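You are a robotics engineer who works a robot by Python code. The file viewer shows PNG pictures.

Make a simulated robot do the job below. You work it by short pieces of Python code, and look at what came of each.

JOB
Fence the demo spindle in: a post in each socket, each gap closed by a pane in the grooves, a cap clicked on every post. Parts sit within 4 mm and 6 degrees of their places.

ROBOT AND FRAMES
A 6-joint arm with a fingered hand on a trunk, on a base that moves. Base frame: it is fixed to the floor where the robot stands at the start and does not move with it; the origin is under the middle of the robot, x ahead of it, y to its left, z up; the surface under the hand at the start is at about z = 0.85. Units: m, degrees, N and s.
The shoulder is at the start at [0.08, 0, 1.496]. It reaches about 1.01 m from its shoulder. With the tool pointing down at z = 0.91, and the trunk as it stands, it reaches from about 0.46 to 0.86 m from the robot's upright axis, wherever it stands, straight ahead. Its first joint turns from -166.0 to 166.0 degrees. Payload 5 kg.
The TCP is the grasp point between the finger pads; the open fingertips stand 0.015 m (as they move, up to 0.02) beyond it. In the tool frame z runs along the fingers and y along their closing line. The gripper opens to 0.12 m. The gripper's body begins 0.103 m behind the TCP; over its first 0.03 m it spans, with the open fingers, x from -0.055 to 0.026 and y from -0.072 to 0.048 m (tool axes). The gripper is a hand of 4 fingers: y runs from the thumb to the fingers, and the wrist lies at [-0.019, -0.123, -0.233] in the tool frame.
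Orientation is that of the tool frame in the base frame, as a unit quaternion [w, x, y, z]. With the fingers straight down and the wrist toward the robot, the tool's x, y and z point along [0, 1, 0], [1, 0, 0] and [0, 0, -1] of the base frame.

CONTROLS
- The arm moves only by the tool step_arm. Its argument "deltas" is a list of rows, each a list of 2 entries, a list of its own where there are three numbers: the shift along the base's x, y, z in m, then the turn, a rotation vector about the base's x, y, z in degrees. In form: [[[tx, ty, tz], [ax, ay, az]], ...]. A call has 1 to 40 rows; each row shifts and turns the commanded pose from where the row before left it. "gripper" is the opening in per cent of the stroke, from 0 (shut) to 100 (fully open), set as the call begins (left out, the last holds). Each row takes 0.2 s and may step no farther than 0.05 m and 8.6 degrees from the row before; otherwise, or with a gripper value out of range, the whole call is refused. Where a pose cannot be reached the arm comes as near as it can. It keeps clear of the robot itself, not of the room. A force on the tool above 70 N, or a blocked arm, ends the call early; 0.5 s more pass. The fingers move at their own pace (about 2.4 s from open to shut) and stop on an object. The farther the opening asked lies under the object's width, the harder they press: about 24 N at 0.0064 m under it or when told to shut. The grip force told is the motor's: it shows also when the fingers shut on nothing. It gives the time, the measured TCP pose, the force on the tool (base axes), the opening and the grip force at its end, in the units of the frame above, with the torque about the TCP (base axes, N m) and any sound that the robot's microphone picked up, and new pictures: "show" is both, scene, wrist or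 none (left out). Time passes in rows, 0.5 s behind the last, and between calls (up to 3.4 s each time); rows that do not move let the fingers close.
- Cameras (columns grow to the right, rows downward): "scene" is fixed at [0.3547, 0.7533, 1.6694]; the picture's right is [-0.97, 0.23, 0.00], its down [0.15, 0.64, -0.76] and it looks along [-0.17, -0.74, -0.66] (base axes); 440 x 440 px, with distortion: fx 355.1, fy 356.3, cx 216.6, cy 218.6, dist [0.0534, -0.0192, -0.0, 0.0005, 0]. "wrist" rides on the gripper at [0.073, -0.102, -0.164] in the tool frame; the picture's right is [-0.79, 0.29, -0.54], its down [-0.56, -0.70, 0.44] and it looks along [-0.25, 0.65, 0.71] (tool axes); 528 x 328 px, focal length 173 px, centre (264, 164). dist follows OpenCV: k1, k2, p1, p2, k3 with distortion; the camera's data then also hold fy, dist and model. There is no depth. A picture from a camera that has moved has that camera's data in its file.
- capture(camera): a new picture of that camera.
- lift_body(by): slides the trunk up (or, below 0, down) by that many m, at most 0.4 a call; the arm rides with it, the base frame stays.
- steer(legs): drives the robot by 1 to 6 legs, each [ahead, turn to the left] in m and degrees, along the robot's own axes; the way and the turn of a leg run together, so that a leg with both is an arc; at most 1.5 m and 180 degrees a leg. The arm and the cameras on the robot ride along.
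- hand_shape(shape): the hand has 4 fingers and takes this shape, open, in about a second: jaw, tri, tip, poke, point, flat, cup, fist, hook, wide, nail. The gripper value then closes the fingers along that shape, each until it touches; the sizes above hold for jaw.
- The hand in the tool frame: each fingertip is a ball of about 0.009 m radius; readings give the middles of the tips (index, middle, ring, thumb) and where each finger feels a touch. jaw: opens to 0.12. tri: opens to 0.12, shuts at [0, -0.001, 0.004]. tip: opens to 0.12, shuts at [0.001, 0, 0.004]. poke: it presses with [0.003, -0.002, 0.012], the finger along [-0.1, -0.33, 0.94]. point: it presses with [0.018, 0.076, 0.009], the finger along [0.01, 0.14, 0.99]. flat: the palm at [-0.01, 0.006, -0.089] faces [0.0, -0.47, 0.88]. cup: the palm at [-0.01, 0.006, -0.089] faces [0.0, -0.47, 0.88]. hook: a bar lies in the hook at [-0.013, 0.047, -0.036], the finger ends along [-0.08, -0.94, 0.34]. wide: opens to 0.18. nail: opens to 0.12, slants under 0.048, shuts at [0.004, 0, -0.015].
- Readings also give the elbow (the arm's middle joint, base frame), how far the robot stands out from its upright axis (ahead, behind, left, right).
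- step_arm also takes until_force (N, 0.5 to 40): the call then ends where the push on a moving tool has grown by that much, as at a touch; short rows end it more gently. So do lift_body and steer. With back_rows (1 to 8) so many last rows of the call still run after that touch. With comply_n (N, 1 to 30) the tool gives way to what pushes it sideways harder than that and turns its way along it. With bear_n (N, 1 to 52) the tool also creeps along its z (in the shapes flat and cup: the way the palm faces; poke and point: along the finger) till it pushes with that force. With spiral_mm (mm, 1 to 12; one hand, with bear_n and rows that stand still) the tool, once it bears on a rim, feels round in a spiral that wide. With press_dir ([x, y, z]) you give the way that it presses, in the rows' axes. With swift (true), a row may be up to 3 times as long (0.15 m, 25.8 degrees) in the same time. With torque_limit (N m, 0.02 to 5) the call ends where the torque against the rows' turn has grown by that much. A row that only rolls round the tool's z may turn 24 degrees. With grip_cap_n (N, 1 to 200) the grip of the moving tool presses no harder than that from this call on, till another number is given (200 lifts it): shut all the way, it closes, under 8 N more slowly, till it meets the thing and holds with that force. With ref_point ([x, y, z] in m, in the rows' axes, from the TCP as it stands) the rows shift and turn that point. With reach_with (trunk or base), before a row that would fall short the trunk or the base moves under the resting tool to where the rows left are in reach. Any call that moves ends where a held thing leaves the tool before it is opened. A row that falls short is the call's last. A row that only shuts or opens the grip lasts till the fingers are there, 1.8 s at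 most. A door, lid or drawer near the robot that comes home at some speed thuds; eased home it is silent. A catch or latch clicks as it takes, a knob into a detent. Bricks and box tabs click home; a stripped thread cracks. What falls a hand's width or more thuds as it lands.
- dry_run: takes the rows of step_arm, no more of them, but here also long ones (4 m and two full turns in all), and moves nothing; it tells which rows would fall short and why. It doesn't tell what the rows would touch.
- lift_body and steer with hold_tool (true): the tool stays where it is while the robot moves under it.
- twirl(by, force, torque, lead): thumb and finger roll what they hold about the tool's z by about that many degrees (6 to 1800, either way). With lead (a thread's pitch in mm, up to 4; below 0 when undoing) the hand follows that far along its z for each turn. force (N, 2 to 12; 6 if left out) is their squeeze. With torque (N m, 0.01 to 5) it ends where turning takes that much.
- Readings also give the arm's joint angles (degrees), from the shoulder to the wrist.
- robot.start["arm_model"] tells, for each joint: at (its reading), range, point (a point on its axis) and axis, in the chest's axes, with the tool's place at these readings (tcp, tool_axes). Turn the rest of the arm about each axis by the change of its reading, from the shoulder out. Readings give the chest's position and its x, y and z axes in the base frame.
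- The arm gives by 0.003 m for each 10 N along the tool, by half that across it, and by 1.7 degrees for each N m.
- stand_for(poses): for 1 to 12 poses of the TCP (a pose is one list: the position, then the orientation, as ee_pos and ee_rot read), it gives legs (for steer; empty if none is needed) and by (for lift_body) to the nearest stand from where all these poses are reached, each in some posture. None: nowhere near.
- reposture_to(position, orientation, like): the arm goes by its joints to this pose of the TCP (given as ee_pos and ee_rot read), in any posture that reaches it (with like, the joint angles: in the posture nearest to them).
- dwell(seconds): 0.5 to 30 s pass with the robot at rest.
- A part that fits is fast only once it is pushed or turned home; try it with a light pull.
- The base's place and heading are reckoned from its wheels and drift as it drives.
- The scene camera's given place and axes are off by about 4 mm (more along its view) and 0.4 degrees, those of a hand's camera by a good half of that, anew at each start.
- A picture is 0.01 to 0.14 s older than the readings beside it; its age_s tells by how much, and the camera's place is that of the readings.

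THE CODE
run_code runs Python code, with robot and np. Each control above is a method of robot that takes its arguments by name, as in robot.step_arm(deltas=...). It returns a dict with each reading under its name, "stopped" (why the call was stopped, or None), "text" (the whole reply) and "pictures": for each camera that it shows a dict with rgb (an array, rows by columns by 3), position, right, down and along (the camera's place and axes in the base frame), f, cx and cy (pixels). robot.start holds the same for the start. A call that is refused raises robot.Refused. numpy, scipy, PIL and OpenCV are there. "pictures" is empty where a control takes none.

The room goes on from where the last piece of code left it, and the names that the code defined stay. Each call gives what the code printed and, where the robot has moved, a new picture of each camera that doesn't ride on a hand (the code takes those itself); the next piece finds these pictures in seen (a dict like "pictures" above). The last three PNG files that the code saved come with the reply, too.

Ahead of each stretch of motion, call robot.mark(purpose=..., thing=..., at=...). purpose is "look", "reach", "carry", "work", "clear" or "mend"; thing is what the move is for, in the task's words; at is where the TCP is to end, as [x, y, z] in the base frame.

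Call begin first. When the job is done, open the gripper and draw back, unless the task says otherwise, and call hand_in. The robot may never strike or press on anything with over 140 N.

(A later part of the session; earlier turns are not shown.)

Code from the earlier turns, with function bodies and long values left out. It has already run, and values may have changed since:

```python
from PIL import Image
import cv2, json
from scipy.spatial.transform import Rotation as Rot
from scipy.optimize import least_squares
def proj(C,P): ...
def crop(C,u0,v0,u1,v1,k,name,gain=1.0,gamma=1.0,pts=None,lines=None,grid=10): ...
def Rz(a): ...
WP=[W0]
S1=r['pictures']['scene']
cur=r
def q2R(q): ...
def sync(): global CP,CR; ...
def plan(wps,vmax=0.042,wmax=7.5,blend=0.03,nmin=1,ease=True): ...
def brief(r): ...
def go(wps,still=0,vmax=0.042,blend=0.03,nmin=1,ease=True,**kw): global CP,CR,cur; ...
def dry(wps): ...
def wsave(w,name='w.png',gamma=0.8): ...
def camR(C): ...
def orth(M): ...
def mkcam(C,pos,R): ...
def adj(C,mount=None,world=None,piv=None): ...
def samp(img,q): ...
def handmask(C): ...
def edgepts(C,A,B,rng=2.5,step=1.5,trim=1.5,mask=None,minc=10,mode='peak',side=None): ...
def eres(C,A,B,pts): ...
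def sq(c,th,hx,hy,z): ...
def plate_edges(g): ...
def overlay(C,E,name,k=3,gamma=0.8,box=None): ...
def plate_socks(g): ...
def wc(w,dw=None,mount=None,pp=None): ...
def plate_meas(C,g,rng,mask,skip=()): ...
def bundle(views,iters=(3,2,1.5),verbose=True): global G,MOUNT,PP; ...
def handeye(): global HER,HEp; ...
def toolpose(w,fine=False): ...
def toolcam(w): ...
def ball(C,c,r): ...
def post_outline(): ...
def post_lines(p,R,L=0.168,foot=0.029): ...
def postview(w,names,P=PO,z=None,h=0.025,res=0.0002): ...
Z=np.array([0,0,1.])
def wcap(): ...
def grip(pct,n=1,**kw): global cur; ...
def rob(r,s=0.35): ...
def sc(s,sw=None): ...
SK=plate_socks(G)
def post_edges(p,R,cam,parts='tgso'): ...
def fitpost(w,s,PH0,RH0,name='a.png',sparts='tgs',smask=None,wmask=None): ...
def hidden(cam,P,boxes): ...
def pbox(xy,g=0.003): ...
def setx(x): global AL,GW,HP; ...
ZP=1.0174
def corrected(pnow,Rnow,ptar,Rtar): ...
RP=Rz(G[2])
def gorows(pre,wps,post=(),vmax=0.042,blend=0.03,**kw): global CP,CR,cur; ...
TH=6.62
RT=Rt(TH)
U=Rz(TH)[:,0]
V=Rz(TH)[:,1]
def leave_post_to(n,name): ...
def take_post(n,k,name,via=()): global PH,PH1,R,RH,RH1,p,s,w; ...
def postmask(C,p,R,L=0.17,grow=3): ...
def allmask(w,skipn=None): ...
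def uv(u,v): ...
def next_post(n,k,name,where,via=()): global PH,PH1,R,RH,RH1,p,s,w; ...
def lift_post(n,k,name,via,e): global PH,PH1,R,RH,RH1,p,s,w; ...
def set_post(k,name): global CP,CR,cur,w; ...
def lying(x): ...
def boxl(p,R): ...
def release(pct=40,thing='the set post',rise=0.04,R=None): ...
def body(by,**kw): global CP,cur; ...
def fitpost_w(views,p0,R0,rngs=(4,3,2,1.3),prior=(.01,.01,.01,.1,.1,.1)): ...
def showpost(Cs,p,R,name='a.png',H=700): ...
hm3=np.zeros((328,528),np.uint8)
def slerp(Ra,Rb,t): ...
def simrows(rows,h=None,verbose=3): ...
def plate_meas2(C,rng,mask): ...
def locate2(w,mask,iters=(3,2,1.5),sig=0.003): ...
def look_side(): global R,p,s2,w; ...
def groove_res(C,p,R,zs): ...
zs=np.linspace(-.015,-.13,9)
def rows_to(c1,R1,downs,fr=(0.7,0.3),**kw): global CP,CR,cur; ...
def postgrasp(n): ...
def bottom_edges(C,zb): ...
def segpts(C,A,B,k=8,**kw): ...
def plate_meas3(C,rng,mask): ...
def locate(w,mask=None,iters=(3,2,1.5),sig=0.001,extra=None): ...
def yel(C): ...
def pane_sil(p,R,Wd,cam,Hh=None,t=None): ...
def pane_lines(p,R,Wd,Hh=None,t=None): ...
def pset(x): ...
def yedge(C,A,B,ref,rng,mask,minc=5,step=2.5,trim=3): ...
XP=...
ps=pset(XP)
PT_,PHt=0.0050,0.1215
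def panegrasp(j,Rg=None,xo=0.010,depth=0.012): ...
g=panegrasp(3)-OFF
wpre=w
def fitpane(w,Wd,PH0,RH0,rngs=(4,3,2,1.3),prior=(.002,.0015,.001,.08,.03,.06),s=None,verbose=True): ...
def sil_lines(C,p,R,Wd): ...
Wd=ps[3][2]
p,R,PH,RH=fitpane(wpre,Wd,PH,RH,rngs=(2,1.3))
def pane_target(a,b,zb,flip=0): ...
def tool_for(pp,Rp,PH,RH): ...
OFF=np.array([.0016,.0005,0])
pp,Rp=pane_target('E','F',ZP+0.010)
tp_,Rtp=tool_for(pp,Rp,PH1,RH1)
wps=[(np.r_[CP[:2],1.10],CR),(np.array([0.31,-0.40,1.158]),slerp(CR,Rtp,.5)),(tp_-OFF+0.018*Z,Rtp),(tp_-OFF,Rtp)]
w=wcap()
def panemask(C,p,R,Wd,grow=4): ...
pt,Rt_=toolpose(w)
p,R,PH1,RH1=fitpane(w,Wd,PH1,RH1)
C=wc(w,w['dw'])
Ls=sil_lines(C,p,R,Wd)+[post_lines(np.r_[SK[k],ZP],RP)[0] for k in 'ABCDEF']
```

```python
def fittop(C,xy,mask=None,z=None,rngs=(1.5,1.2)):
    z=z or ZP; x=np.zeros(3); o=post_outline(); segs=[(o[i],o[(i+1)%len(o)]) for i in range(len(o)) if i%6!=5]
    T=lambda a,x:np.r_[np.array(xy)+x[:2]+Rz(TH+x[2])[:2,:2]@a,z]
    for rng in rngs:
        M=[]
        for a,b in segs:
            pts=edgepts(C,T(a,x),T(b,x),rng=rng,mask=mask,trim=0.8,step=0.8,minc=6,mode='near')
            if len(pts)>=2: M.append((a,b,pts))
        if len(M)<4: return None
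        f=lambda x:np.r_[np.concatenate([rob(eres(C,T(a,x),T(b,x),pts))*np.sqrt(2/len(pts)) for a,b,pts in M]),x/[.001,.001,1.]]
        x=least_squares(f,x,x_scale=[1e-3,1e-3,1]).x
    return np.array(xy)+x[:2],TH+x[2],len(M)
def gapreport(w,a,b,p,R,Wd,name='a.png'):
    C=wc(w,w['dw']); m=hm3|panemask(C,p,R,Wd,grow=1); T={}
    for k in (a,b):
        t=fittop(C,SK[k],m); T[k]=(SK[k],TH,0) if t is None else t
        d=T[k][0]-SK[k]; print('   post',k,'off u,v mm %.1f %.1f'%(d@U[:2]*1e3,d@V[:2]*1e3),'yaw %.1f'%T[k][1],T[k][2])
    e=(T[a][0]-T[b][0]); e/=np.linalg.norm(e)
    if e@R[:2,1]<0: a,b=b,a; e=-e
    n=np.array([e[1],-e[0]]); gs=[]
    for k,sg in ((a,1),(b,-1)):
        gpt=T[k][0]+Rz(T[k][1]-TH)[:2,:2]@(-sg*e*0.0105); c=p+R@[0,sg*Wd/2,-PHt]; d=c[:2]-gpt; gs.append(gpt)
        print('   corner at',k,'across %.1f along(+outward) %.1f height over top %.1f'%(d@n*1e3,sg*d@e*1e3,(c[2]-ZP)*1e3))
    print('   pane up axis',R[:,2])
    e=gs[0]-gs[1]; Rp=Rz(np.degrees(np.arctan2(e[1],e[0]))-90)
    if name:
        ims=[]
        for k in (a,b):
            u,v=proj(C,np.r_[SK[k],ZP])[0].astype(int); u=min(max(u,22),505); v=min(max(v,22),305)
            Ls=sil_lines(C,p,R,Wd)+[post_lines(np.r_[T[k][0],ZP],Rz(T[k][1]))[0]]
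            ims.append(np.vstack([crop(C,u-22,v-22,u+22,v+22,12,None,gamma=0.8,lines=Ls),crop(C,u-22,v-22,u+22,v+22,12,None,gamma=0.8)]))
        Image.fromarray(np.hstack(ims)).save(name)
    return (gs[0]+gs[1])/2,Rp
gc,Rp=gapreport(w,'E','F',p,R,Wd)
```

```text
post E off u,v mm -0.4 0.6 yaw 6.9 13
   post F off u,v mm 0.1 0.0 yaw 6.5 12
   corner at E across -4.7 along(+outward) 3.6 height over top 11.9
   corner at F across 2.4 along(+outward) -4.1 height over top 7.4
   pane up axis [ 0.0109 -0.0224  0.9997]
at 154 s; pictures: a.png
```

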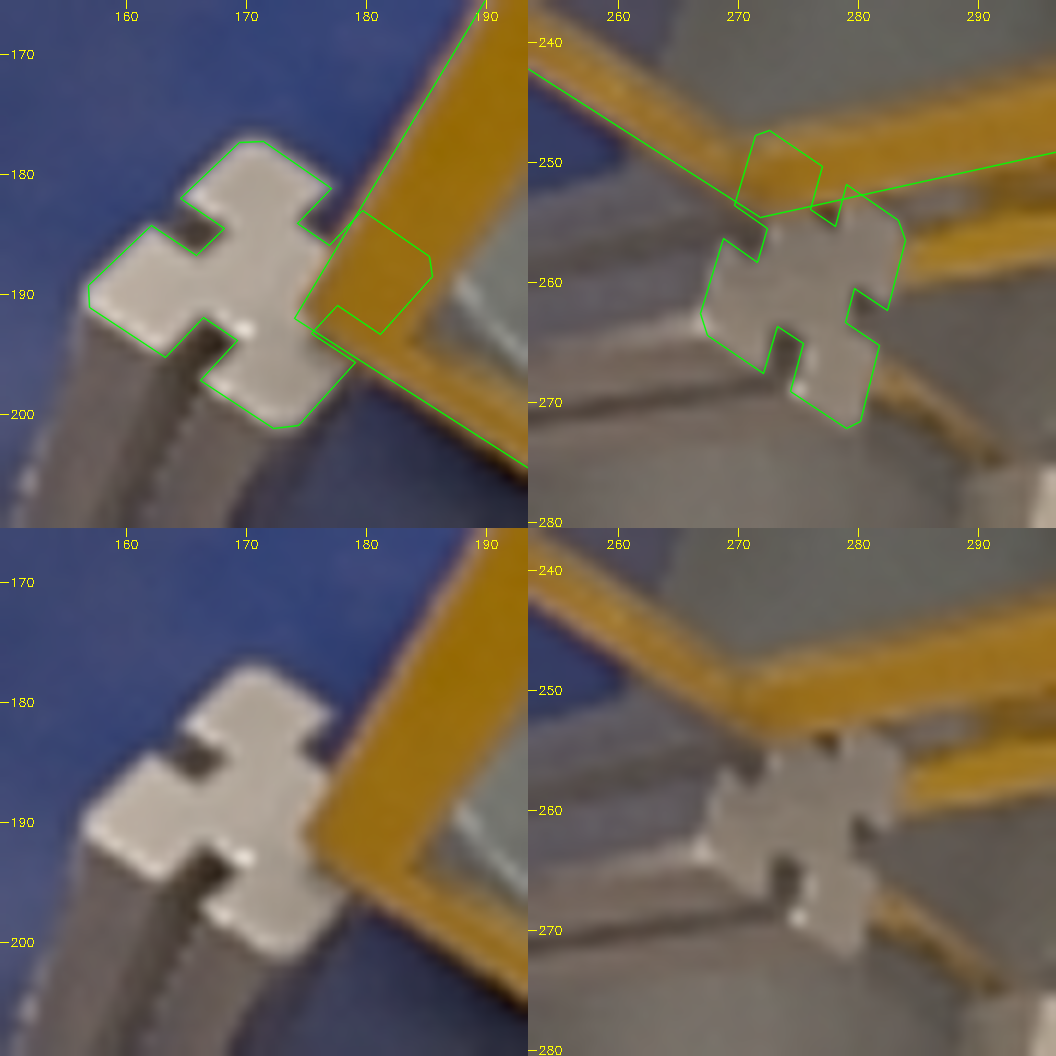

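```python
def look_pane(a,b,name='a.png'):
    global w,p,R,PH1,RH1,gc,Rp
    w=wcap(); pt,Rt_=toolpose(w); locate(w,allmask(w)|panemask(wc(w),pt+Rt_@PH1,Rt_@RH1,Wd)|setmask(w))
    p,R,PH1,RH1=fitpane(w,Wd,PH1,RH1); gc,Rp=gapreport(w,a,b,p,R,Wd,name)
    if Rp[:,1]@R[:,1]<0: Rp=Rp@Rz(180)
SETP=[]
def setmask(w):
    m=np.zeros((328,528),np.uint8)
    for a,b in SETP:
        e=SK[a]-SK[b]; m|=panemask(wc(w),np.r_[(SK[a]+SK[b])/2,1.0],Rz(np.degrees(np.arctan2(e[1],e[0]))-90),np.linalg.norm(e)-.02,grow=2)
    return m
def align_pane(h):
    return corrected(p-R[:,2]*PHt,R,np.r_[gc,ZP+h],Rp)
c1,R1=align_pane(0.004); print((c1-CP)*1000)
go([(c1,R1)],vmax=0.003,ease=False)
look_pane('E','F')
```

```text
[ 0.6238 -1.178  -5.7717]
t 155.2 pos [0.1735, -0.186, 1.13] yaw 9.9 z [ 0.068  0.003 -0.998] F [-0.5, 0.1, -0.3] T [-0.02, -0.03, 0.0] w 0.0002 gf 24.0 | STOP: None
     touch: [[0.0079, 0.0036, 0.0056], [-0.0141, 0.0005, 0.0032], [-0.0348, -0.0017, -0.0005], [0.0, -0.0017, 0.0042]]
     joints allow a turn about the tool's z of: [80.0, -40.0]
     err mm [-0.1 -0.3  0.5] J [25.6, -1.1, 0.0, 135.7, 21.9, -98.5, -24.7]
   cam tool [ 0.1753 -0.1847  1.1305] yaw 10.03 [ 0.0666  0.0019 -0.9978] -cmd mm [1.7 1.1 1. ]
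   located: dw mm [-0.4  0.  -0.4] [ 0.02  0.03 -0.02] n 86 med 0.10 tool [ 0.1749 -0.1847  1.13  ] -cmd [1.3 1.1 0.5] [ 0.0661  0.0022 -0.9978] yaw 10.01
   dx mm [-1.   0.2 -0.3] rot [ 0.3  -0.87  2.04] T:-0.0 T:0.1 B:0.0 B:-0.1 L:0.2 L:-0.1 R:0.4 R:0.0
   post E off u,v mm -0.0 0.4 yaw 6.9 19
   post F off u,v mm -0.1 -0.6 yaw 7.0 10
   corner at E across 2.2 along(+outward) -2.4 height over top 3.9
   corner at F across -3.3 along(+outward) 1.7 height over top 6.0
   pane up axis [0.0039 0.0115 0.9999]
at 155 s; pictures: scene, a.png
```

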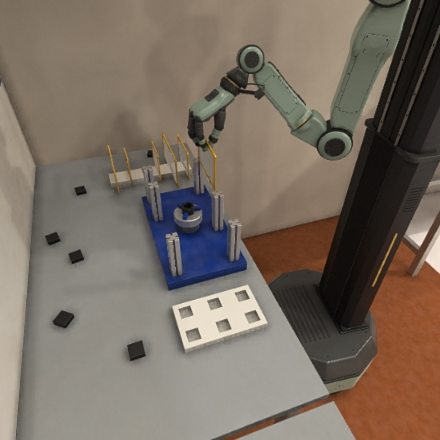

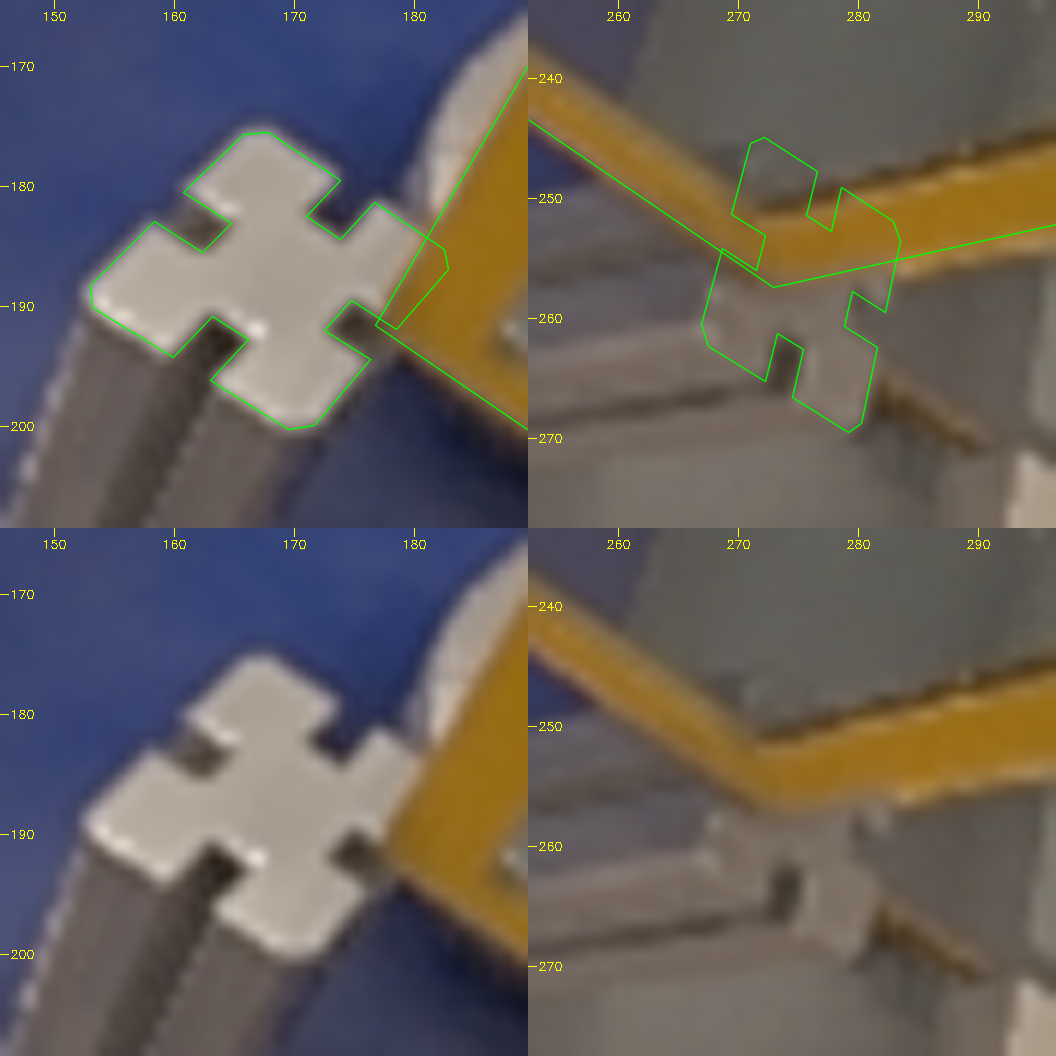

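```python
def inhand(tag=''):
    global PH1,RH1
    w=wcap(); p,R,PH1,RH1=fitpane(w,Wd,PH1,RH1,verbose=False)
    print(tag,'PH',PH1,'yaw %.2f tilt %.2f inplane %.2f'%tuple(np.degrees([RH1[1,1],RH1[1,2],RH1[0,2]])),'age',w['age_s'])
print('yaw %.2f tilt %.2f inplane %.2f'%tuple(np.degrees([RH1[1,1],RH1[1,2],RH1[0,2]])),cur['fingertips'])
inhand('now')
for i in range(3):
    cur=robot.dwell(seconds=0.5); print(cur['time_s'],cur['fingertips'],cur['grip_force']); inhand(i)
```

```text
yaw 5.04 tilt 4.09 inplane 0.07 [[0.007, 0.0079, 0.0056], [-0.0142, 0.0075, 0.0039], [-0.0361, 0.0057, -0.0003], [0.0009, -0.0091, 0.0032]]
   cam tool [ 0.1753 -0.1847  1.1305] yaw 10.03 [ 0.0666  0.0019 -0.9978] -cmd mm [1.7 1.1 1. ]
now PH [-0.0074  0.0027 -0.0137] yaw 5.03 tilt 4.08 inplane 0.08 age 0.053
155.7 [[0.007, 0.0079, 0.0056], [-0.0142, 0.0075, 0.0039], [-0.0361, 0.0057, -0.0003], [0.0009, -0.0091, 0.0032]] 24.3
   cam tool [ 0.1754 -0.1848  1.1304] yaw 10.10 [ 0.0666  0.0024 -0.9978] -cmd mm [1.8 1.  0.9]
0 PH [-0.0074  0.0027 -0.0137] yaw 4.99 tilt 4.06 inplane 0.05 age 0.032
156.2 [[0.0031, 0.009, 0.0045], [-0.0142, 0.0075, 0.0039], [-0.0361, 0.0057, -0.0003], [-0.0025, -0.0085, 0.0033]] 23.9
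   cam tool [ 0.1754 -0.1848  1.1303] yaw 10.10 [ 0.0665  0.0026 -0.9978] -cmd mm [1.8 0.9 0.9]
1 PH [-0.0098  0.0028 -0.0141] yaw 7.08 tilt 4.38 inplane 1.65 age 0.044
156.7 [[0.0062, 0.0089, 0.0051], [-0.0142, 0.0075, 0.0039], [-0.0361, 0.0057, -0.0003], [-0.0007, -0.009, 0.0032]] 24.0
   cam tool [ 0.1755 -0.1848  1.1303] yaw 10.10 [ 0.0666  0.0026 -0.9978] -cmd mm [1.9 0.9 0.9]
2 PH [-0.0087  0.0028 -0.014 ] yaw 5.94 tilt 4.41 inplane 1.17 age 0.022
at 157 s; pictures: scene
```

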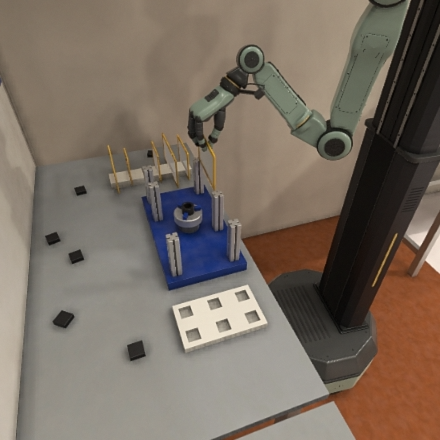

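```python
grip(0,n=3,grip_cap_n=10); inhand('cap')
for i in range(2):
    cur=robot.dwell(seconds=0.5); print(cur['time_s'],cur['fingertips'],cur['grip_force']); inhand(i)
```

```text
t 157.7 pos [0.1737, -0.1862, 1.1298] yaw 10.1 z [ 0.068  0.003 -0.998] F [-0.3, -0.5, -0.2] T [0.04, 0.01, 0.01] w 0.0002 gf 9.9 | STOP: None
     mean force: [0.12, 0.13, -1.01]
     touch: [[0.008, 0.0027, 0.0054], [-0.0147, 0.0009, 0.0041], [-0.0356, 0.0004, 0.0], [-0.0001, -0.0022, 0.0034]]
     joints allow a turn about the tool's z of: [80.0, -40.0]
     tips [[0.0074, 0.0083, 0.0046], [-0.0153, 0.0086, 0.0044], [-0.0354, 0.0068, 0.0005], [0.0003, -0.0101, 0.0031]]
   cam tool [ 0.1755 -0.1849  1.1303] yaw 10.10 [ 0.0665  0.0025 -0.9978] -cmd mm [1.9 0.9 0.9]
cap PH [-0.0075  0.0023 -0.0136] yaw 3.79 tilt 3.54 inplane -0.31 age 0.029
158.2 [[0.0074, 0.0083, 0.0046], [-0.015, 0.0083, 0.0042], [-0.0354, 0.0068, 0.0005], [0.0008, -0.0103, 0.0039]] 9.9
   cam tool [ 0.1755 -0.1848  1.1303] yaw 10.10 [ 0.0664  0.0025 -0.9978] -cmd mm [1.9 0.9 0.9]
0 PH [-0.0077  0.002  -0.0132] yaw 3.70 tilt 2.63 inplane -0.33 age 0.041
158.7 [[0.0074, 0.0083, 0.0046], [-0.015, 0.0083, 0.0042], [-0.0354, 0.0068, 0.0005], [0.0008, -0.0103, 0.0039]] 10.2
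   cam tool [ 0.1755 -0.1849  1.1303] yaw 10.10 [ 0.0665  0.0025 -0.9978] -cmd mm [1.9 0.9 0.9]
1 PH [-0.0076  0.0021 -0.0131] yaw 3.71 tilt 2.66 inplane -0.34 age 0.053
at 159 s; pictures: scene
```

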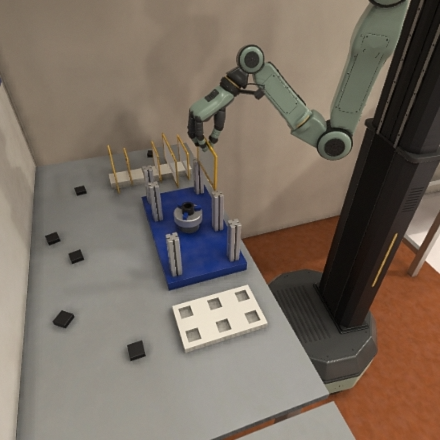

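```python
look_pane('E','F'); c1,R1=align_pane(0.003); print((c1-CP)*1000,np.degrees(Rot.from_matrix(R1@CR.T).as_rotvec()))
```

```text
cam tool [ 0.1755 -0.1849  1.1303] yaw 10.10 [ 0.0665  0.0025 -0.9978] -cmd mm [1.9 0.9 0.9]
   located: dw mm [-0.4 -0.1 -0.5] [ 0.01  0.03 -0.03] n 86 med 0.11 tool [ 0.175  -0.185   1.1298] -cmd [1.4 0.8 0.3] [ 0.0661  0.0026 -0.9978] yaw 10.07
   dx mm [0. 0. 0.] rot [ 0.01 -0.03  0.02] T:-0.0 T:0.1 B:-0.1 B:-0.1 L:0.3 L:-0.1 R:-0.3 R:0.1
   post E off u,v mm -0.0 0.4 yaw 6.9 18
   post F off u,v mm 0.2 -0.7 yaw 6.9 10
   corner at E across 2.4 along(+outward) -2.0 height over top 4.0
   corner at F across 1.3 along(+outward) 1.3 height over top 4.4
   pane up axis [-0.0192  0.0003  0.9998]
[ 0.0343  1.4065 -1.1353] [0.0147 1.0988 0.3366]
at 159 s; pictures: a.png
```

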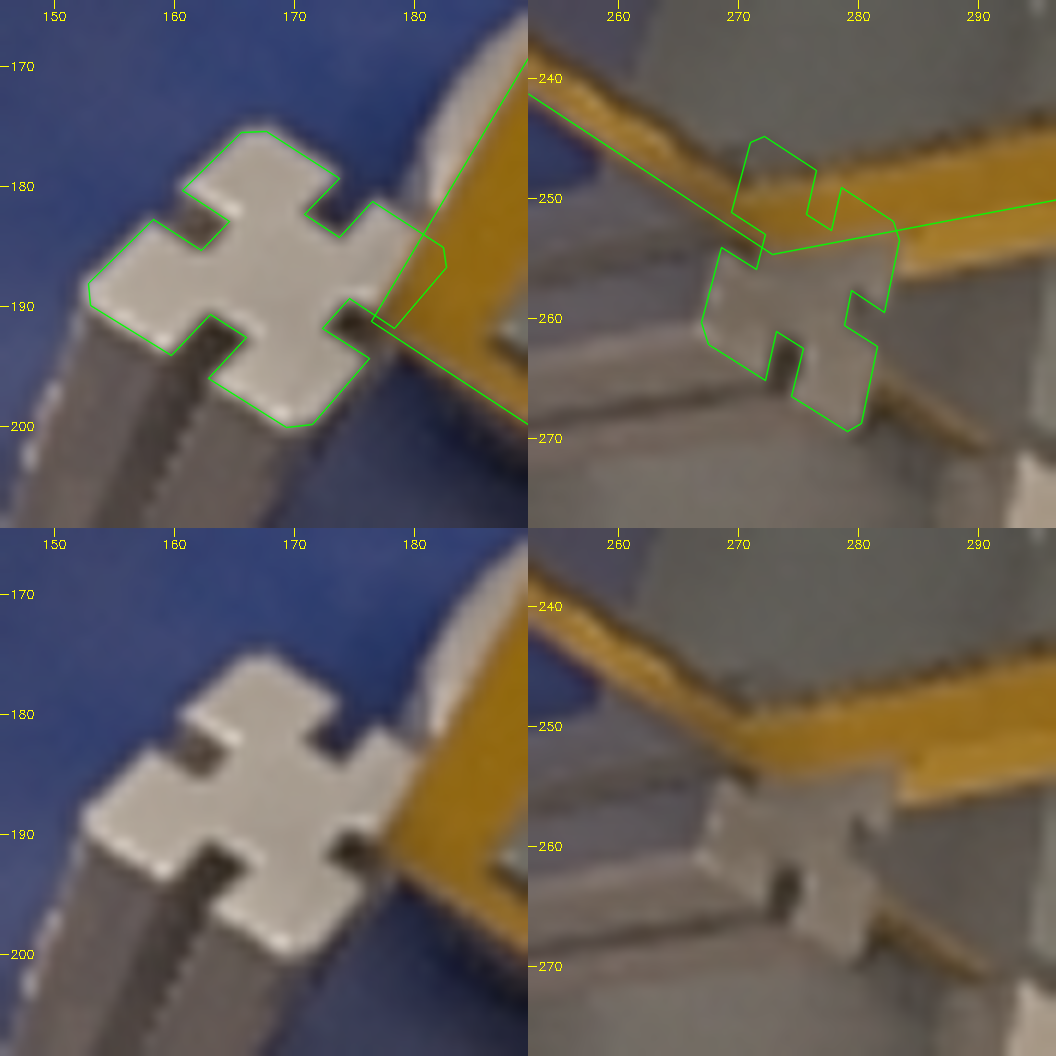

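```python
rows_to(c1,R1,(0,.002,.002,.003,.004),until_force=2.5)
look_pane('E','F')
```

```text
t 160.2 pos [0.1747, -0.1845, 1.1269] yaw 10.0 z [ 0.05   0.007 -0.999] F [0.4, 0.0, -0.8] T [-0.01, -0.01, -0.01] w 0.0002 gf 10.0 | STOP: stopped in row 5: the force on the tool changed by as much as was asked; the commanded pose now lies on the row's line, as far along as the tool got
     touch: [[0.008, 0.0026, 0.0045], [-0.0142, 0.0017, 0.0037], [-0.0358, -0.0004, 0.0004], [-0.0001, -0.002, 0.0035]]
     joints allow a turn about the tool's z of: [80.0, -40.0]
     stopped in row 5: the force on the tool changed by as much as was asked; the commanded pose now lies on the row's line, as far along as the tool got
   cam tool [ 0.1741 -0.183   1.1283] yaw 10.13 [ 0.0501  0.0073 -0.9987] -cmd mm [-0.6  1.5  1.4]
   located: dw mm [ 0.7 -0.3 -0.5] [-0.01 -0.07 -0.08] n 83 med 0.16 tool [ 0.175  -0.1834  1.1279] -cmd [0.3 1.1 1. ] [ 0.0514  0.007  -0.9987] yaw 10.06
   dx mm [-0.1 -0.4 -0.4] rot [-0.19  0.48 -0.05] T:-0.0 T:0.0 B:-0.0 B:0.0 L:-0.0 L:0.0 R:-0.0 R:0.1
   post E off u,v mm -0.5 0.3 yaw 6.8 15
   post F off u,v mm -0.1 -0.5 yaw 6.6 10
   corner at E across 1.2 along(+outward) 1.2 height over top 3.8
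   corner at F across 0.2 along(+outward) -1.6 height over top 1.5
   pane up axis [-0.0062 -0.0129  0.9999]
at 160 s; pictures: scene, a.png
```

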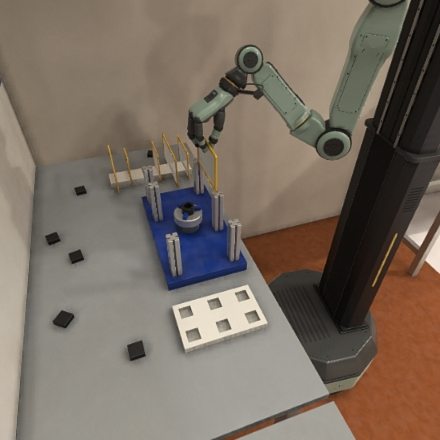

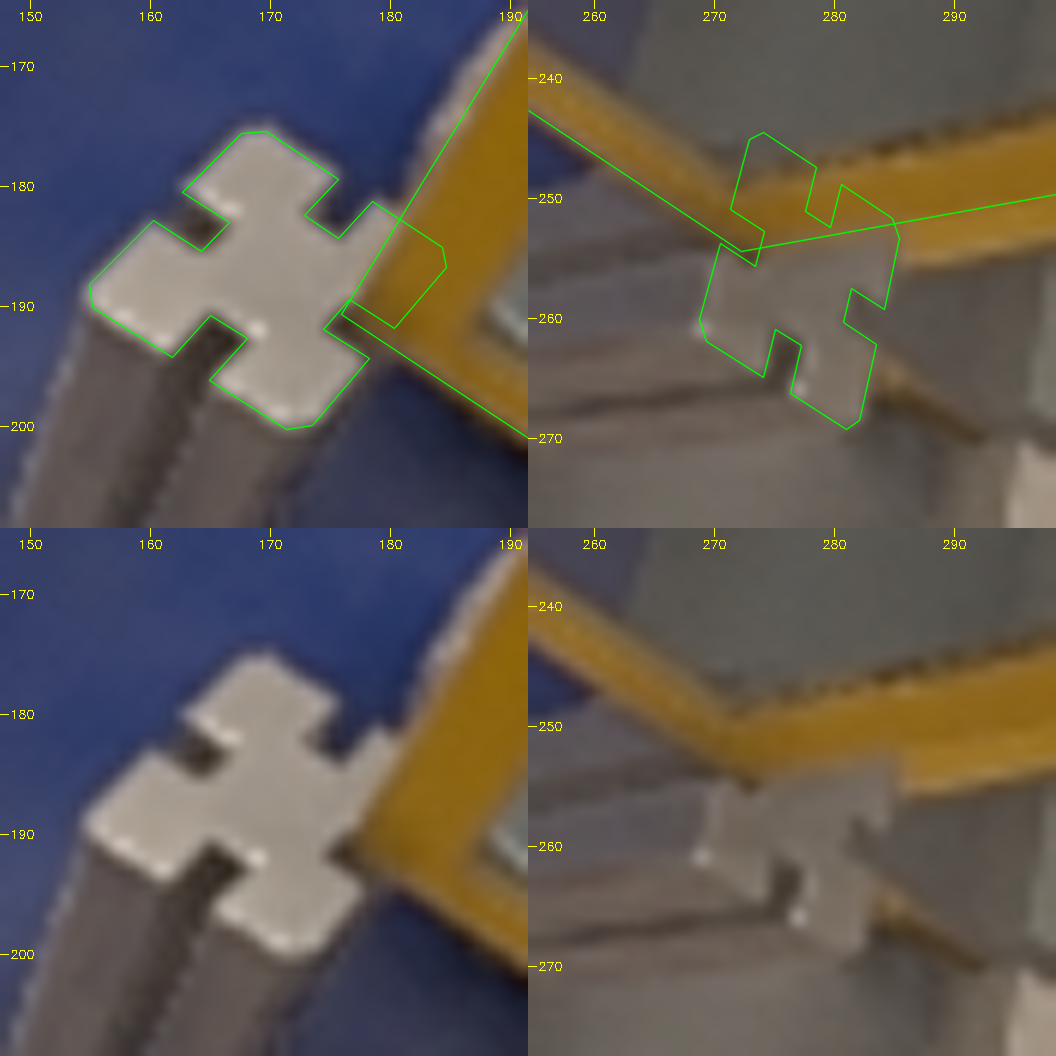

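```python
s=robot.capture(camera='scene')['pictures']['scene']; yel(s); C=sc(s)
Ls=pane_lines(p,R,Wd)+[post_lines(np.r_[SK[k],ZP],RP)[0] for k in 'EF']
a=crop(C,185,125,235,205,12,None,gamma=0.8,lines=Ls); b=crop(C,185,125,235,205,12,None,gamma=0.8); Image.fromarray(np.hstack([a,b])).save('a.png')
def ybar(C,p,R,Wd,side=1,fw=0.009):
    """offset (px, to the right) of the yellow side bar's middle from the model, top to bottom"""
    Y=yel(C)['_f'][...,0]; out=[]
    for z in np.linspace(-.02,-.11,7):
        q=proj(C,p+R@[0,side*(Wd/2-fw/2),z])[0]; v=int(round(q[1])); xs=np.arange(int(round(q[0]))-3,int(round(q[0]))+4)
        pr=Y[v-1:v+2,xs].mean(0); d=np.clip(pr-(pr.max()+np.sort(pr)[1])/2*0.9,0,None); out.append((d@xs)/d.sum()-q[0])
    return np.round(out,2)
print('held L',ybar(C,p,R,Wd,1)); print('post E',groove_res(C,np.r_[SK['E'],ZP],RP,zs))
yel(S1)
for j in (1,3,5,6): print('rack',j,ybar(sc(S1),*ps[j],1))
```

```text
held L [-0.57 -0.53 -0.52 -0.47 -0.44 -0.53 -0.67]
post E [0.03 0.02 0.03 0.06 0.08 0.04 0.06 0.07 0.14]
rack 1 [0.51 0.4  0.54 0.49 0.26 0.49 0.43]
rack 3 [0.46 0.58 0.47 0.53 0.32 0.32 0.3 ]
rack 5 [ 0.54  0.52  0.6   0.42  0.16 -0.12 -0.24]
rack 6 [0.33 0.46 0.46 0.61 0.56 0.58 0.47]
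at 160 s; pictures: a.png
```

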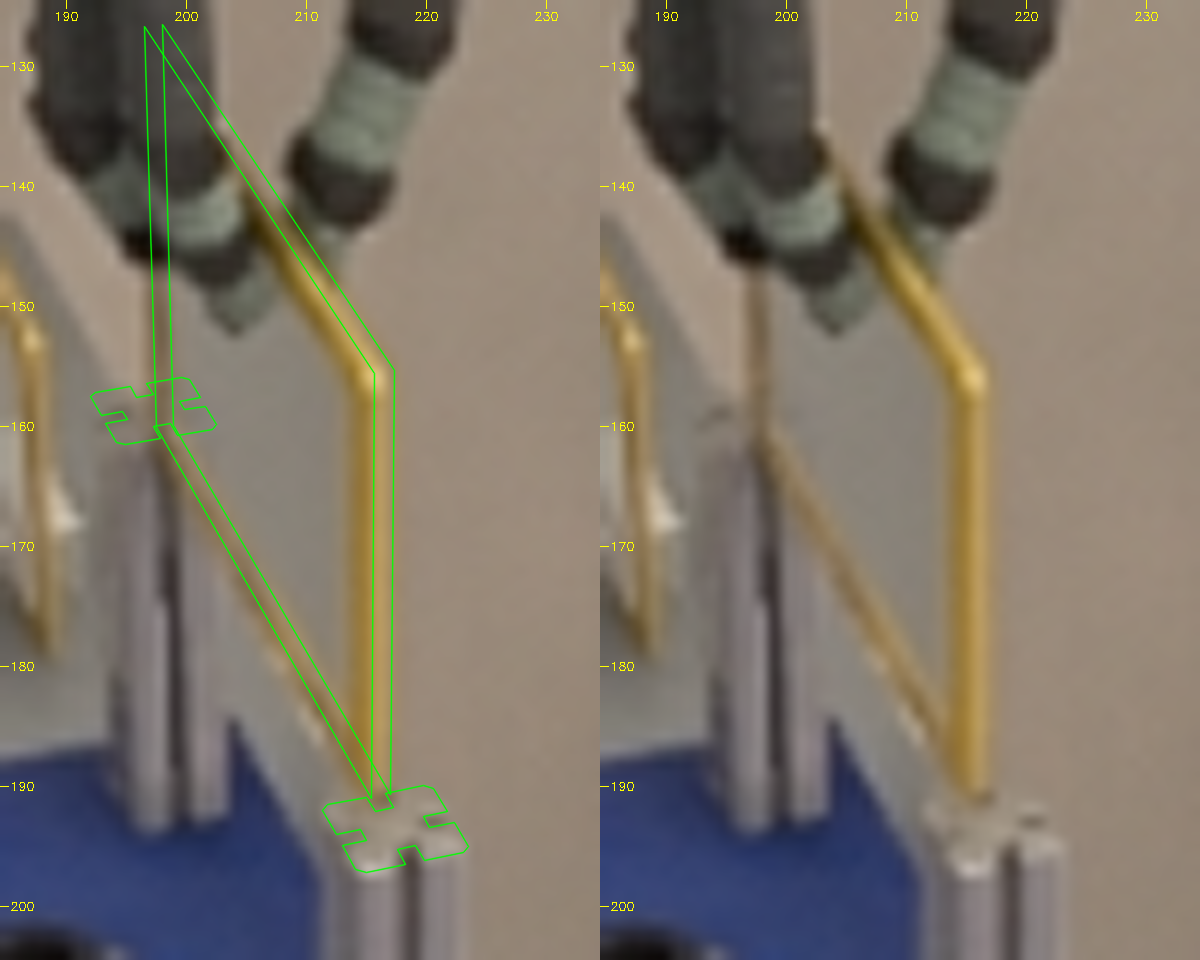

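```python
iw=[i for i,v in enumerate(WP) if v is wpre][0]; print(iw,len(WP))
vi=[2,3,4,9,10,13,14,16,19,20,32,iw,iw+2]
Cs=[wc(WP[i],WP[i]['dw']) for i in vi]
XQ=np.r_[XP,0.1]; XQ[2]=0.0045
def sres(C,p,R,A,B,pts,b):
    r=eres(C,p+R@A,p+R@B,pts); q=proj(C,[p+R@A,p+R@B,p+R@[0,0,-.06]]); d=q[1]-q[0]; sg=np.sign((q[2]-q[0])@np.array([-d[1],d[0]]))
    return -sg*r-b     # positive: the picture's edge lies outside of the model
for rng in (2,1.3):
    ps_=pset(XQ); M=[]
    for ci,C in enumerate(Cs):
        for j,(p_,R_,W_) in ps_.items():
            if vi[ci]==iw+2 and j==3: continue
            for k,(A,B,n) in enumerate(pane_sil(p_,R_,W_,C['position'],XQ[1],XQ[2])):
                if abs((R_.T@(C['position']-p_))[0])<0.04: continue
                pts=yedge(C,p_+R_@A,p_+R_@B,p_+R_@[0,0,-.06],rng,None)
                if len(pts)>=3: M.append((ci,j,k,pts,n))
    def f(x,split=False):
        ps_=pset(x); rs=[]; C2=[adj(C,None,np.r_[x[23+3*i:26+3*i],0,0,0]) for i,C in enumerate(Cs)]
        for ci,j,k,pts,n in M:
            p_,R_,W_=ps_[j]; A,B,_=pane_sil(p_,R_,W_,C2[ci]['position'],x[1],x[2])[k]; rs.append(sres(C2[ci],p_,R_,A,B,pts,x[22]))
        if split: return rs
        return np.r_[np.concatenate([rob(r)*np.sqrt(3/len(r)) for r in rs]),x[6:22:3]/2,x[23:]/.0005]
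    r=least_squares(f,np.r_[XQ[:23],np.zeros(3*len(Cs))],x_scale=np.r_[[1e-3]*4,[1e-3,1e-3,.3]*6,.3,[1e-3]*3*len(Cs)],max_nfev=8); XQ=r.x
sd=np.sqrt(np.diag(np.linalg.inv(r.jac.T@r.jac)))
print(XQ[:4],sd[:4],'bias px',XQ[22],sd[22]); print(XQ[4:22].reshape(6,3)); print((XQ[23:].reshape(-1,3)*1000).round(1))
rs=f(XQ,True)
for n in 'TBLR': print(n,np.median(np.concatenate([r_ for r_,m in zip(rs,M) if m[4]==n])).round(2),end=' ')
print([(m[1],m[4],np.median(r_).round(2)) for r_,m in zip(rs,M) if vi[m[0]]==iw])
```

```text
38 52
[0.9769 0.1211 0.004  0.0214] [0.0004 0.0007 0.0003 0.0006] bias px 0.2863183557965634 0.08463730166009578
[[ 0.1921 -0.37   -0.2766]
 [ 0.1372 -0.3696 -0.0539]
 [ 0.0823 -0.37    0.0933]
 [ 0.0271 -0.3699 -0.1396]
 [-0.0275 -0.3696  0.446 ]
 [-0.0826 -0.3706  0.1011]]
[[-0.3  0.1  0. ]
 [-0.1 -0.  -0. ]
 [-0.2 -0.1 -0. ]
 [ 0.6  0.1  0.1]
 [ 0.5  0.4 -0.2]
 [-0.1 -0.2  0.6]
 [-0.1 -0.1  0.3]
 [-0.1  0.   0.3]
 [-0.3 -0.1  0. ]
 [-0.5 -0.2 -0. ]
 [ 0.1  0.1  0.1]
 [ 0.2 -0.2 -0.5]
 [ 0.3  0.2 -0.5]]
T 0.02 B -0.02 L -0.01 R 0.01 [(1, 'T', np.float64(0.08)), (1, 'B', np.float64(0.3)), (1, 'L', np.float64(-0.1)), (2, 'L', np.float64(0.11)), (3, 'T', np.float64(0.11)), (3, 'B', np.float64(-0.11)), (3, 'L', np.float64(0.1)), (3, 'R', np.float64(0.1)), (4, 'T', np.float64(0.13)), (4, 'B', np.float64(0.18)), (4, 'L', np.float64(0.07)), (4, 'R', np.float64(0.17))]
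at 160 s; pictures: none, as the robot has not moved
```

```python
ps=pset(XQ); PT_,PHt=0.004,0.1211; PB=0.29; Wd=ps[3][2]; KS=1.007
def fitpane(w,Wd,PH0,RH0,rngs=(4,3,2,1.3),prior=(.002,.0015,.001,.08,.03,.06),verbose=True):
    pt,Rt_=toolpose(w,True); yel(w); C=wc(w,w['dw']); x=np.zeros(6)
    pose=lambda x:(pt+Rt_@(PH0+x[:3]),Rt_@Rot.from_rotvec(x[3:]).as_matrix()@RH0)
    for rng in rngs:
        p,R=pose(x); M=[]
        for k,(A,B,n) in enumerate(pane_sil(p,R,Wd,C['position'])):
            for t0,t1 in ((0,.5),(.5,1)):
                a,b=A+t0*(B-A),A+t1*(B-A)
                pts=yedge(C,p+R@a,p+R@b,p+R@[0,0,-.06],rng,None,step=2,trim=2)
                if len(pts)>=3: M.append((a,b,pts,n))
        def f(x,split=False):
            p,R=pose(x); rs=[sres(C,p,R,A,B,pts,PB) for A,B,pts,n in M]
            if split: return rs
            return np.r_[np.concatenate([rob(r)*np.sqrt(3/max(3,len(r))) for r in rs]),x/np.array(prior)]
        x=least_squares(f,x,x_scale=[1e-3]*3+[1e-2]*3).x
    p,R=pose(x)
    if verbose: print('   dx mm',(x[:3]*1000).round(1),'rot',np.degrees(x[3:]).round(2),' '.join('%s:%.1f'%(m[3],np.median(rr)) for m,rr in zip(M,f(x,True))),'PH',Rt_.T@(p-pt))
    return p,R,Rt_.T@(p-pt),Rt_.T@R
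def deeper(w,p,R):
    c=wc(w,w['dw'])['position']; b=p-R[:,2]*PHt; return p+(KS-1)*(b-c)
def look_pane(a,b,name='a.png',new=True):
    global w,p,R,PH1,RH1,gc,Rp
    if new:
        w=wcap(); pt,Rt_=toolpose(w); locate(w,allmask(w)|panemask(wc(w),pt+Rt_@PH1,Rt_@RH1,Wd)|setmask(w))
    p,R,PH1,RH1=fitpane(w,Wd,PH1,RH1); p=deeper(w,p,R); gc,Rp=gapreport(w,a,b,p,R,Wd,name)
    if Rp[:,1]@R[:,1]<0: Rp=Rp@Rz(180)
look_pane('E','F',new=False)
c1,R1=align_pane(0.0015); print((c1-CP)*1000,np.degrees(Rot.from_matrix(R1@CR.T).as_rotvec()))
```

```text
dx mm [ 0.1 -0.3 -0.5] rot [0.05 0.01 0.01] T:-0.0 T:0.0 B:0.0 B:0.0 L:-0.0 L:0.0 R:-0.0 R:0.1 PH [-0.0076  0.0014 -0.014 ]
   post E off u,v mm -0.4 0.3 yaw 6.8 17
   post F off u,v mm -0.1 -0.5 yaw 6.6 10
   corner at E across 1.6 along(+outward) 0.4 height over top 2.8
   corner at F across 0.6 along(+outward) -1.6 height over top 0.5
   pane up axis [-0.0053 -0.0129  0.9999]
[-0.4209  0.2407 -0.2239] [-0.7423  0.3037  0.308 ]
at 160 s; pictures: a.png
```

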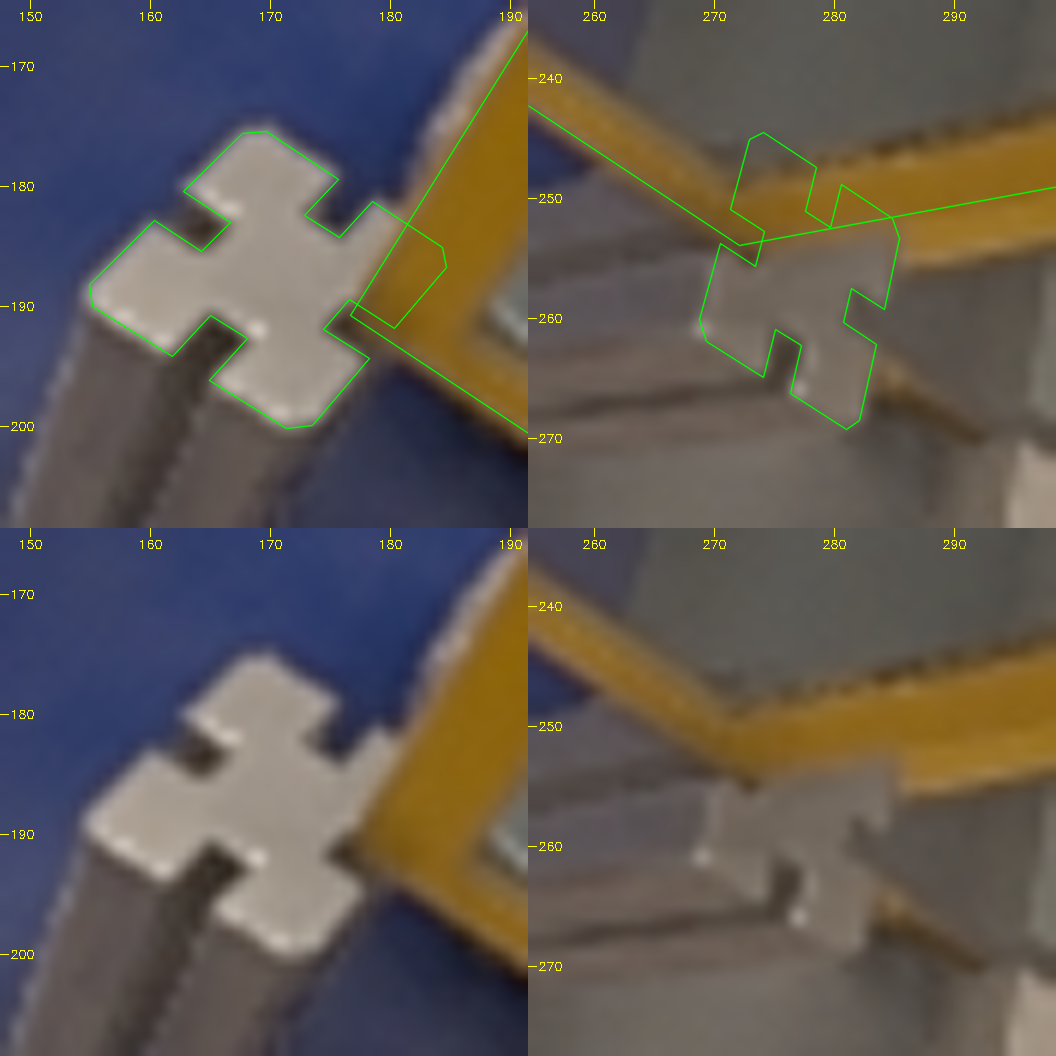

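```python
c1,R1=align_pane(0.0025); c1=c1-0.0003*U
rows_to(c1,R1,(0,.0015,.0015,.002,.003,.004),until_force=3)
look_pane('E','F')
```

```text
t 162.1 pos [0.1743, -0.1842, 1.1177] yaw 10.6 z [ 0.049 -0.004 -0.999] F [-0.3, -0.1, -0.8] T [0.0, 0.0, 0.03] w 0.0002 gf 10.2 | STOP: None
     touch: [[0.0083, 0.002, 0.0046], [-0.014, 0.0004, 0.0036], [-0.0363, -0.001, 0.0003], [0.0001, -0.0015, 0.0044]]
     joints allow a turn about the tool's z of: [80.0, -40.0]
   cam tool [ 0.1739 -0.183   1.1173] yaw 10.65 [ 0.0466 -0.0052 -0.9989] -cmd mm [-0.1  1.3  1.7]
   located: dw mm [ 0.5 -0.3  0.1] [-0.01 -0.08 -0.06] n 86 med 0.14 tool [ 0.1746 -0.1835  1.1176] -cmd [0.6 0.8 1.9] [ 0.048  -0.0055 -0.9988] yaw 10.59
   dx mm [-0. -0.  0.] rot [-0.04 -0.04 -0.  ] T:-0.1 T:0.1 B:0.1 B:0.1 L:-0.4 L:0.1 R:-0.2 R:0.1 PH [-0.0076  0.0014 -0.014 ]
   post E off u,v mm -0.5 0.3 yaw 6.9 17
   post F off u,v mm -0.3 -0.4 yaw 6.9 11
   corner at E across 0.0 along(+outward) -1.2 height over top -8.7
   corner at F across 0.9 along(+outward) 0.0 height over top -8.6
   pane up axis [-0.0028  0.0007  1.    ]
at 162 s; pictures: scene, a.png
```

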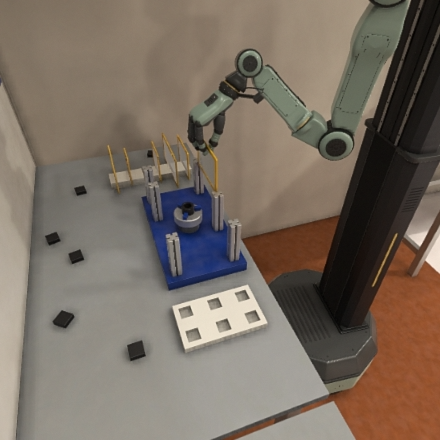

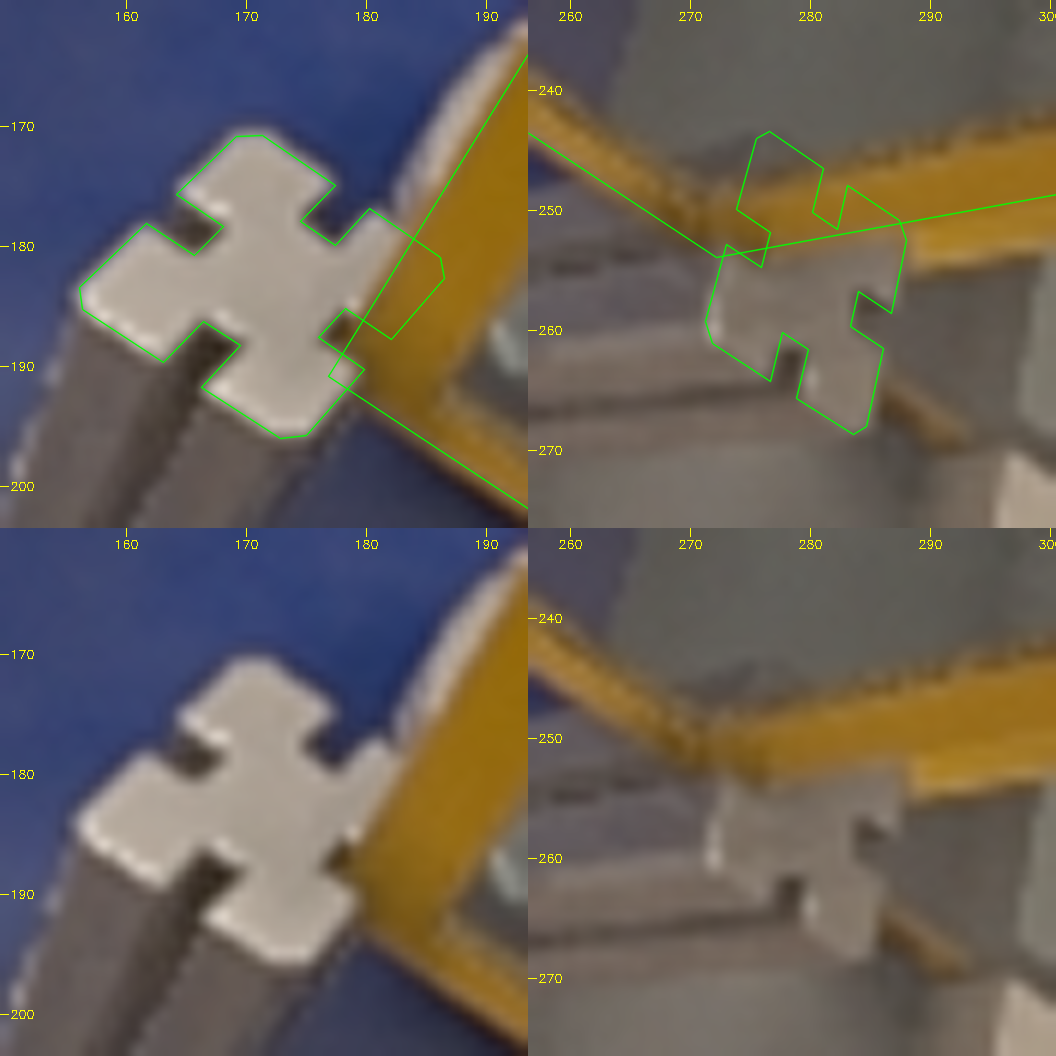

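```python
d=(p-R[:,2]*PHt)[2]-0.8801
r=go([(CP-(d+0.004)*Z,None)],vmax=0.012,ease=False,until_force=5)
w=wcap(); locate(w,allmask(w)|panemask(wc(w),np.r_[gc,1.0],Rp,Wd)); pt,Rt_=toolpose(w,True); print('pane top by hand pose',pt+Rt_@PH1)
C=wc(w,w['dw']); crop(C,130,110,380,300,5,'a.png',gamma=0.8,grid=20,lines=sil_lines(C,np.r_[gc,0.8801+PHt],Rp,Wd));
```

```text
t 168.1 pos [0.175, -0.1842, 0.9912] yaw 10.6 z [ 0.047 -0.006 -0.999] F [0.1, -0.3, -0.4] T [0.02, -0.01, 0.02] w 0.0002 gf 9.6 | STOP: stopped in row 12: the force on the tool changed by as much as was asked; the commanded pose now lies on the row's line, as far along as the tool got
     touch: [[0.0096, 0.0019, 0.0046], [-0.014, 0.0015, 0.0044], [-0.0346, -0.0007, -0.0001], [-0.0004, -0.0016, 0.0038]]
     joints allow a turn about the tool's z of: [110.0, -70.0]
     stopped in row 12: the force on the tool changed by as much as was asked; the commanded pose now lies on the row's line, as far along as the tool got
     err mm [1.  0.1 8.2] J [24.7, -9.6, 0.0, 119.0, 21.3, -75.9, -33.8]
   cam tool [ 0.1759 -0.1827  0.9922] yaw 10.58 [ 0.0466 -0.004  -0.9989] -cmd mm [0.9 1.5 1. ]
   located: dw mm [-0.1 -0.8 -1. ] [-0.04 -0.03 -0.03] n 129 med 0.09 tool [ 0.1758 -0.1837  0.9913] -cmd [0.8 0.5 0.1] [ 0.0471 -0.0048 -0.9989] yaw 10.55
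pane top by hand pose [ 0.1779 -0.1909  1.0054]
at 168 s; pictures: scene, a.png
```

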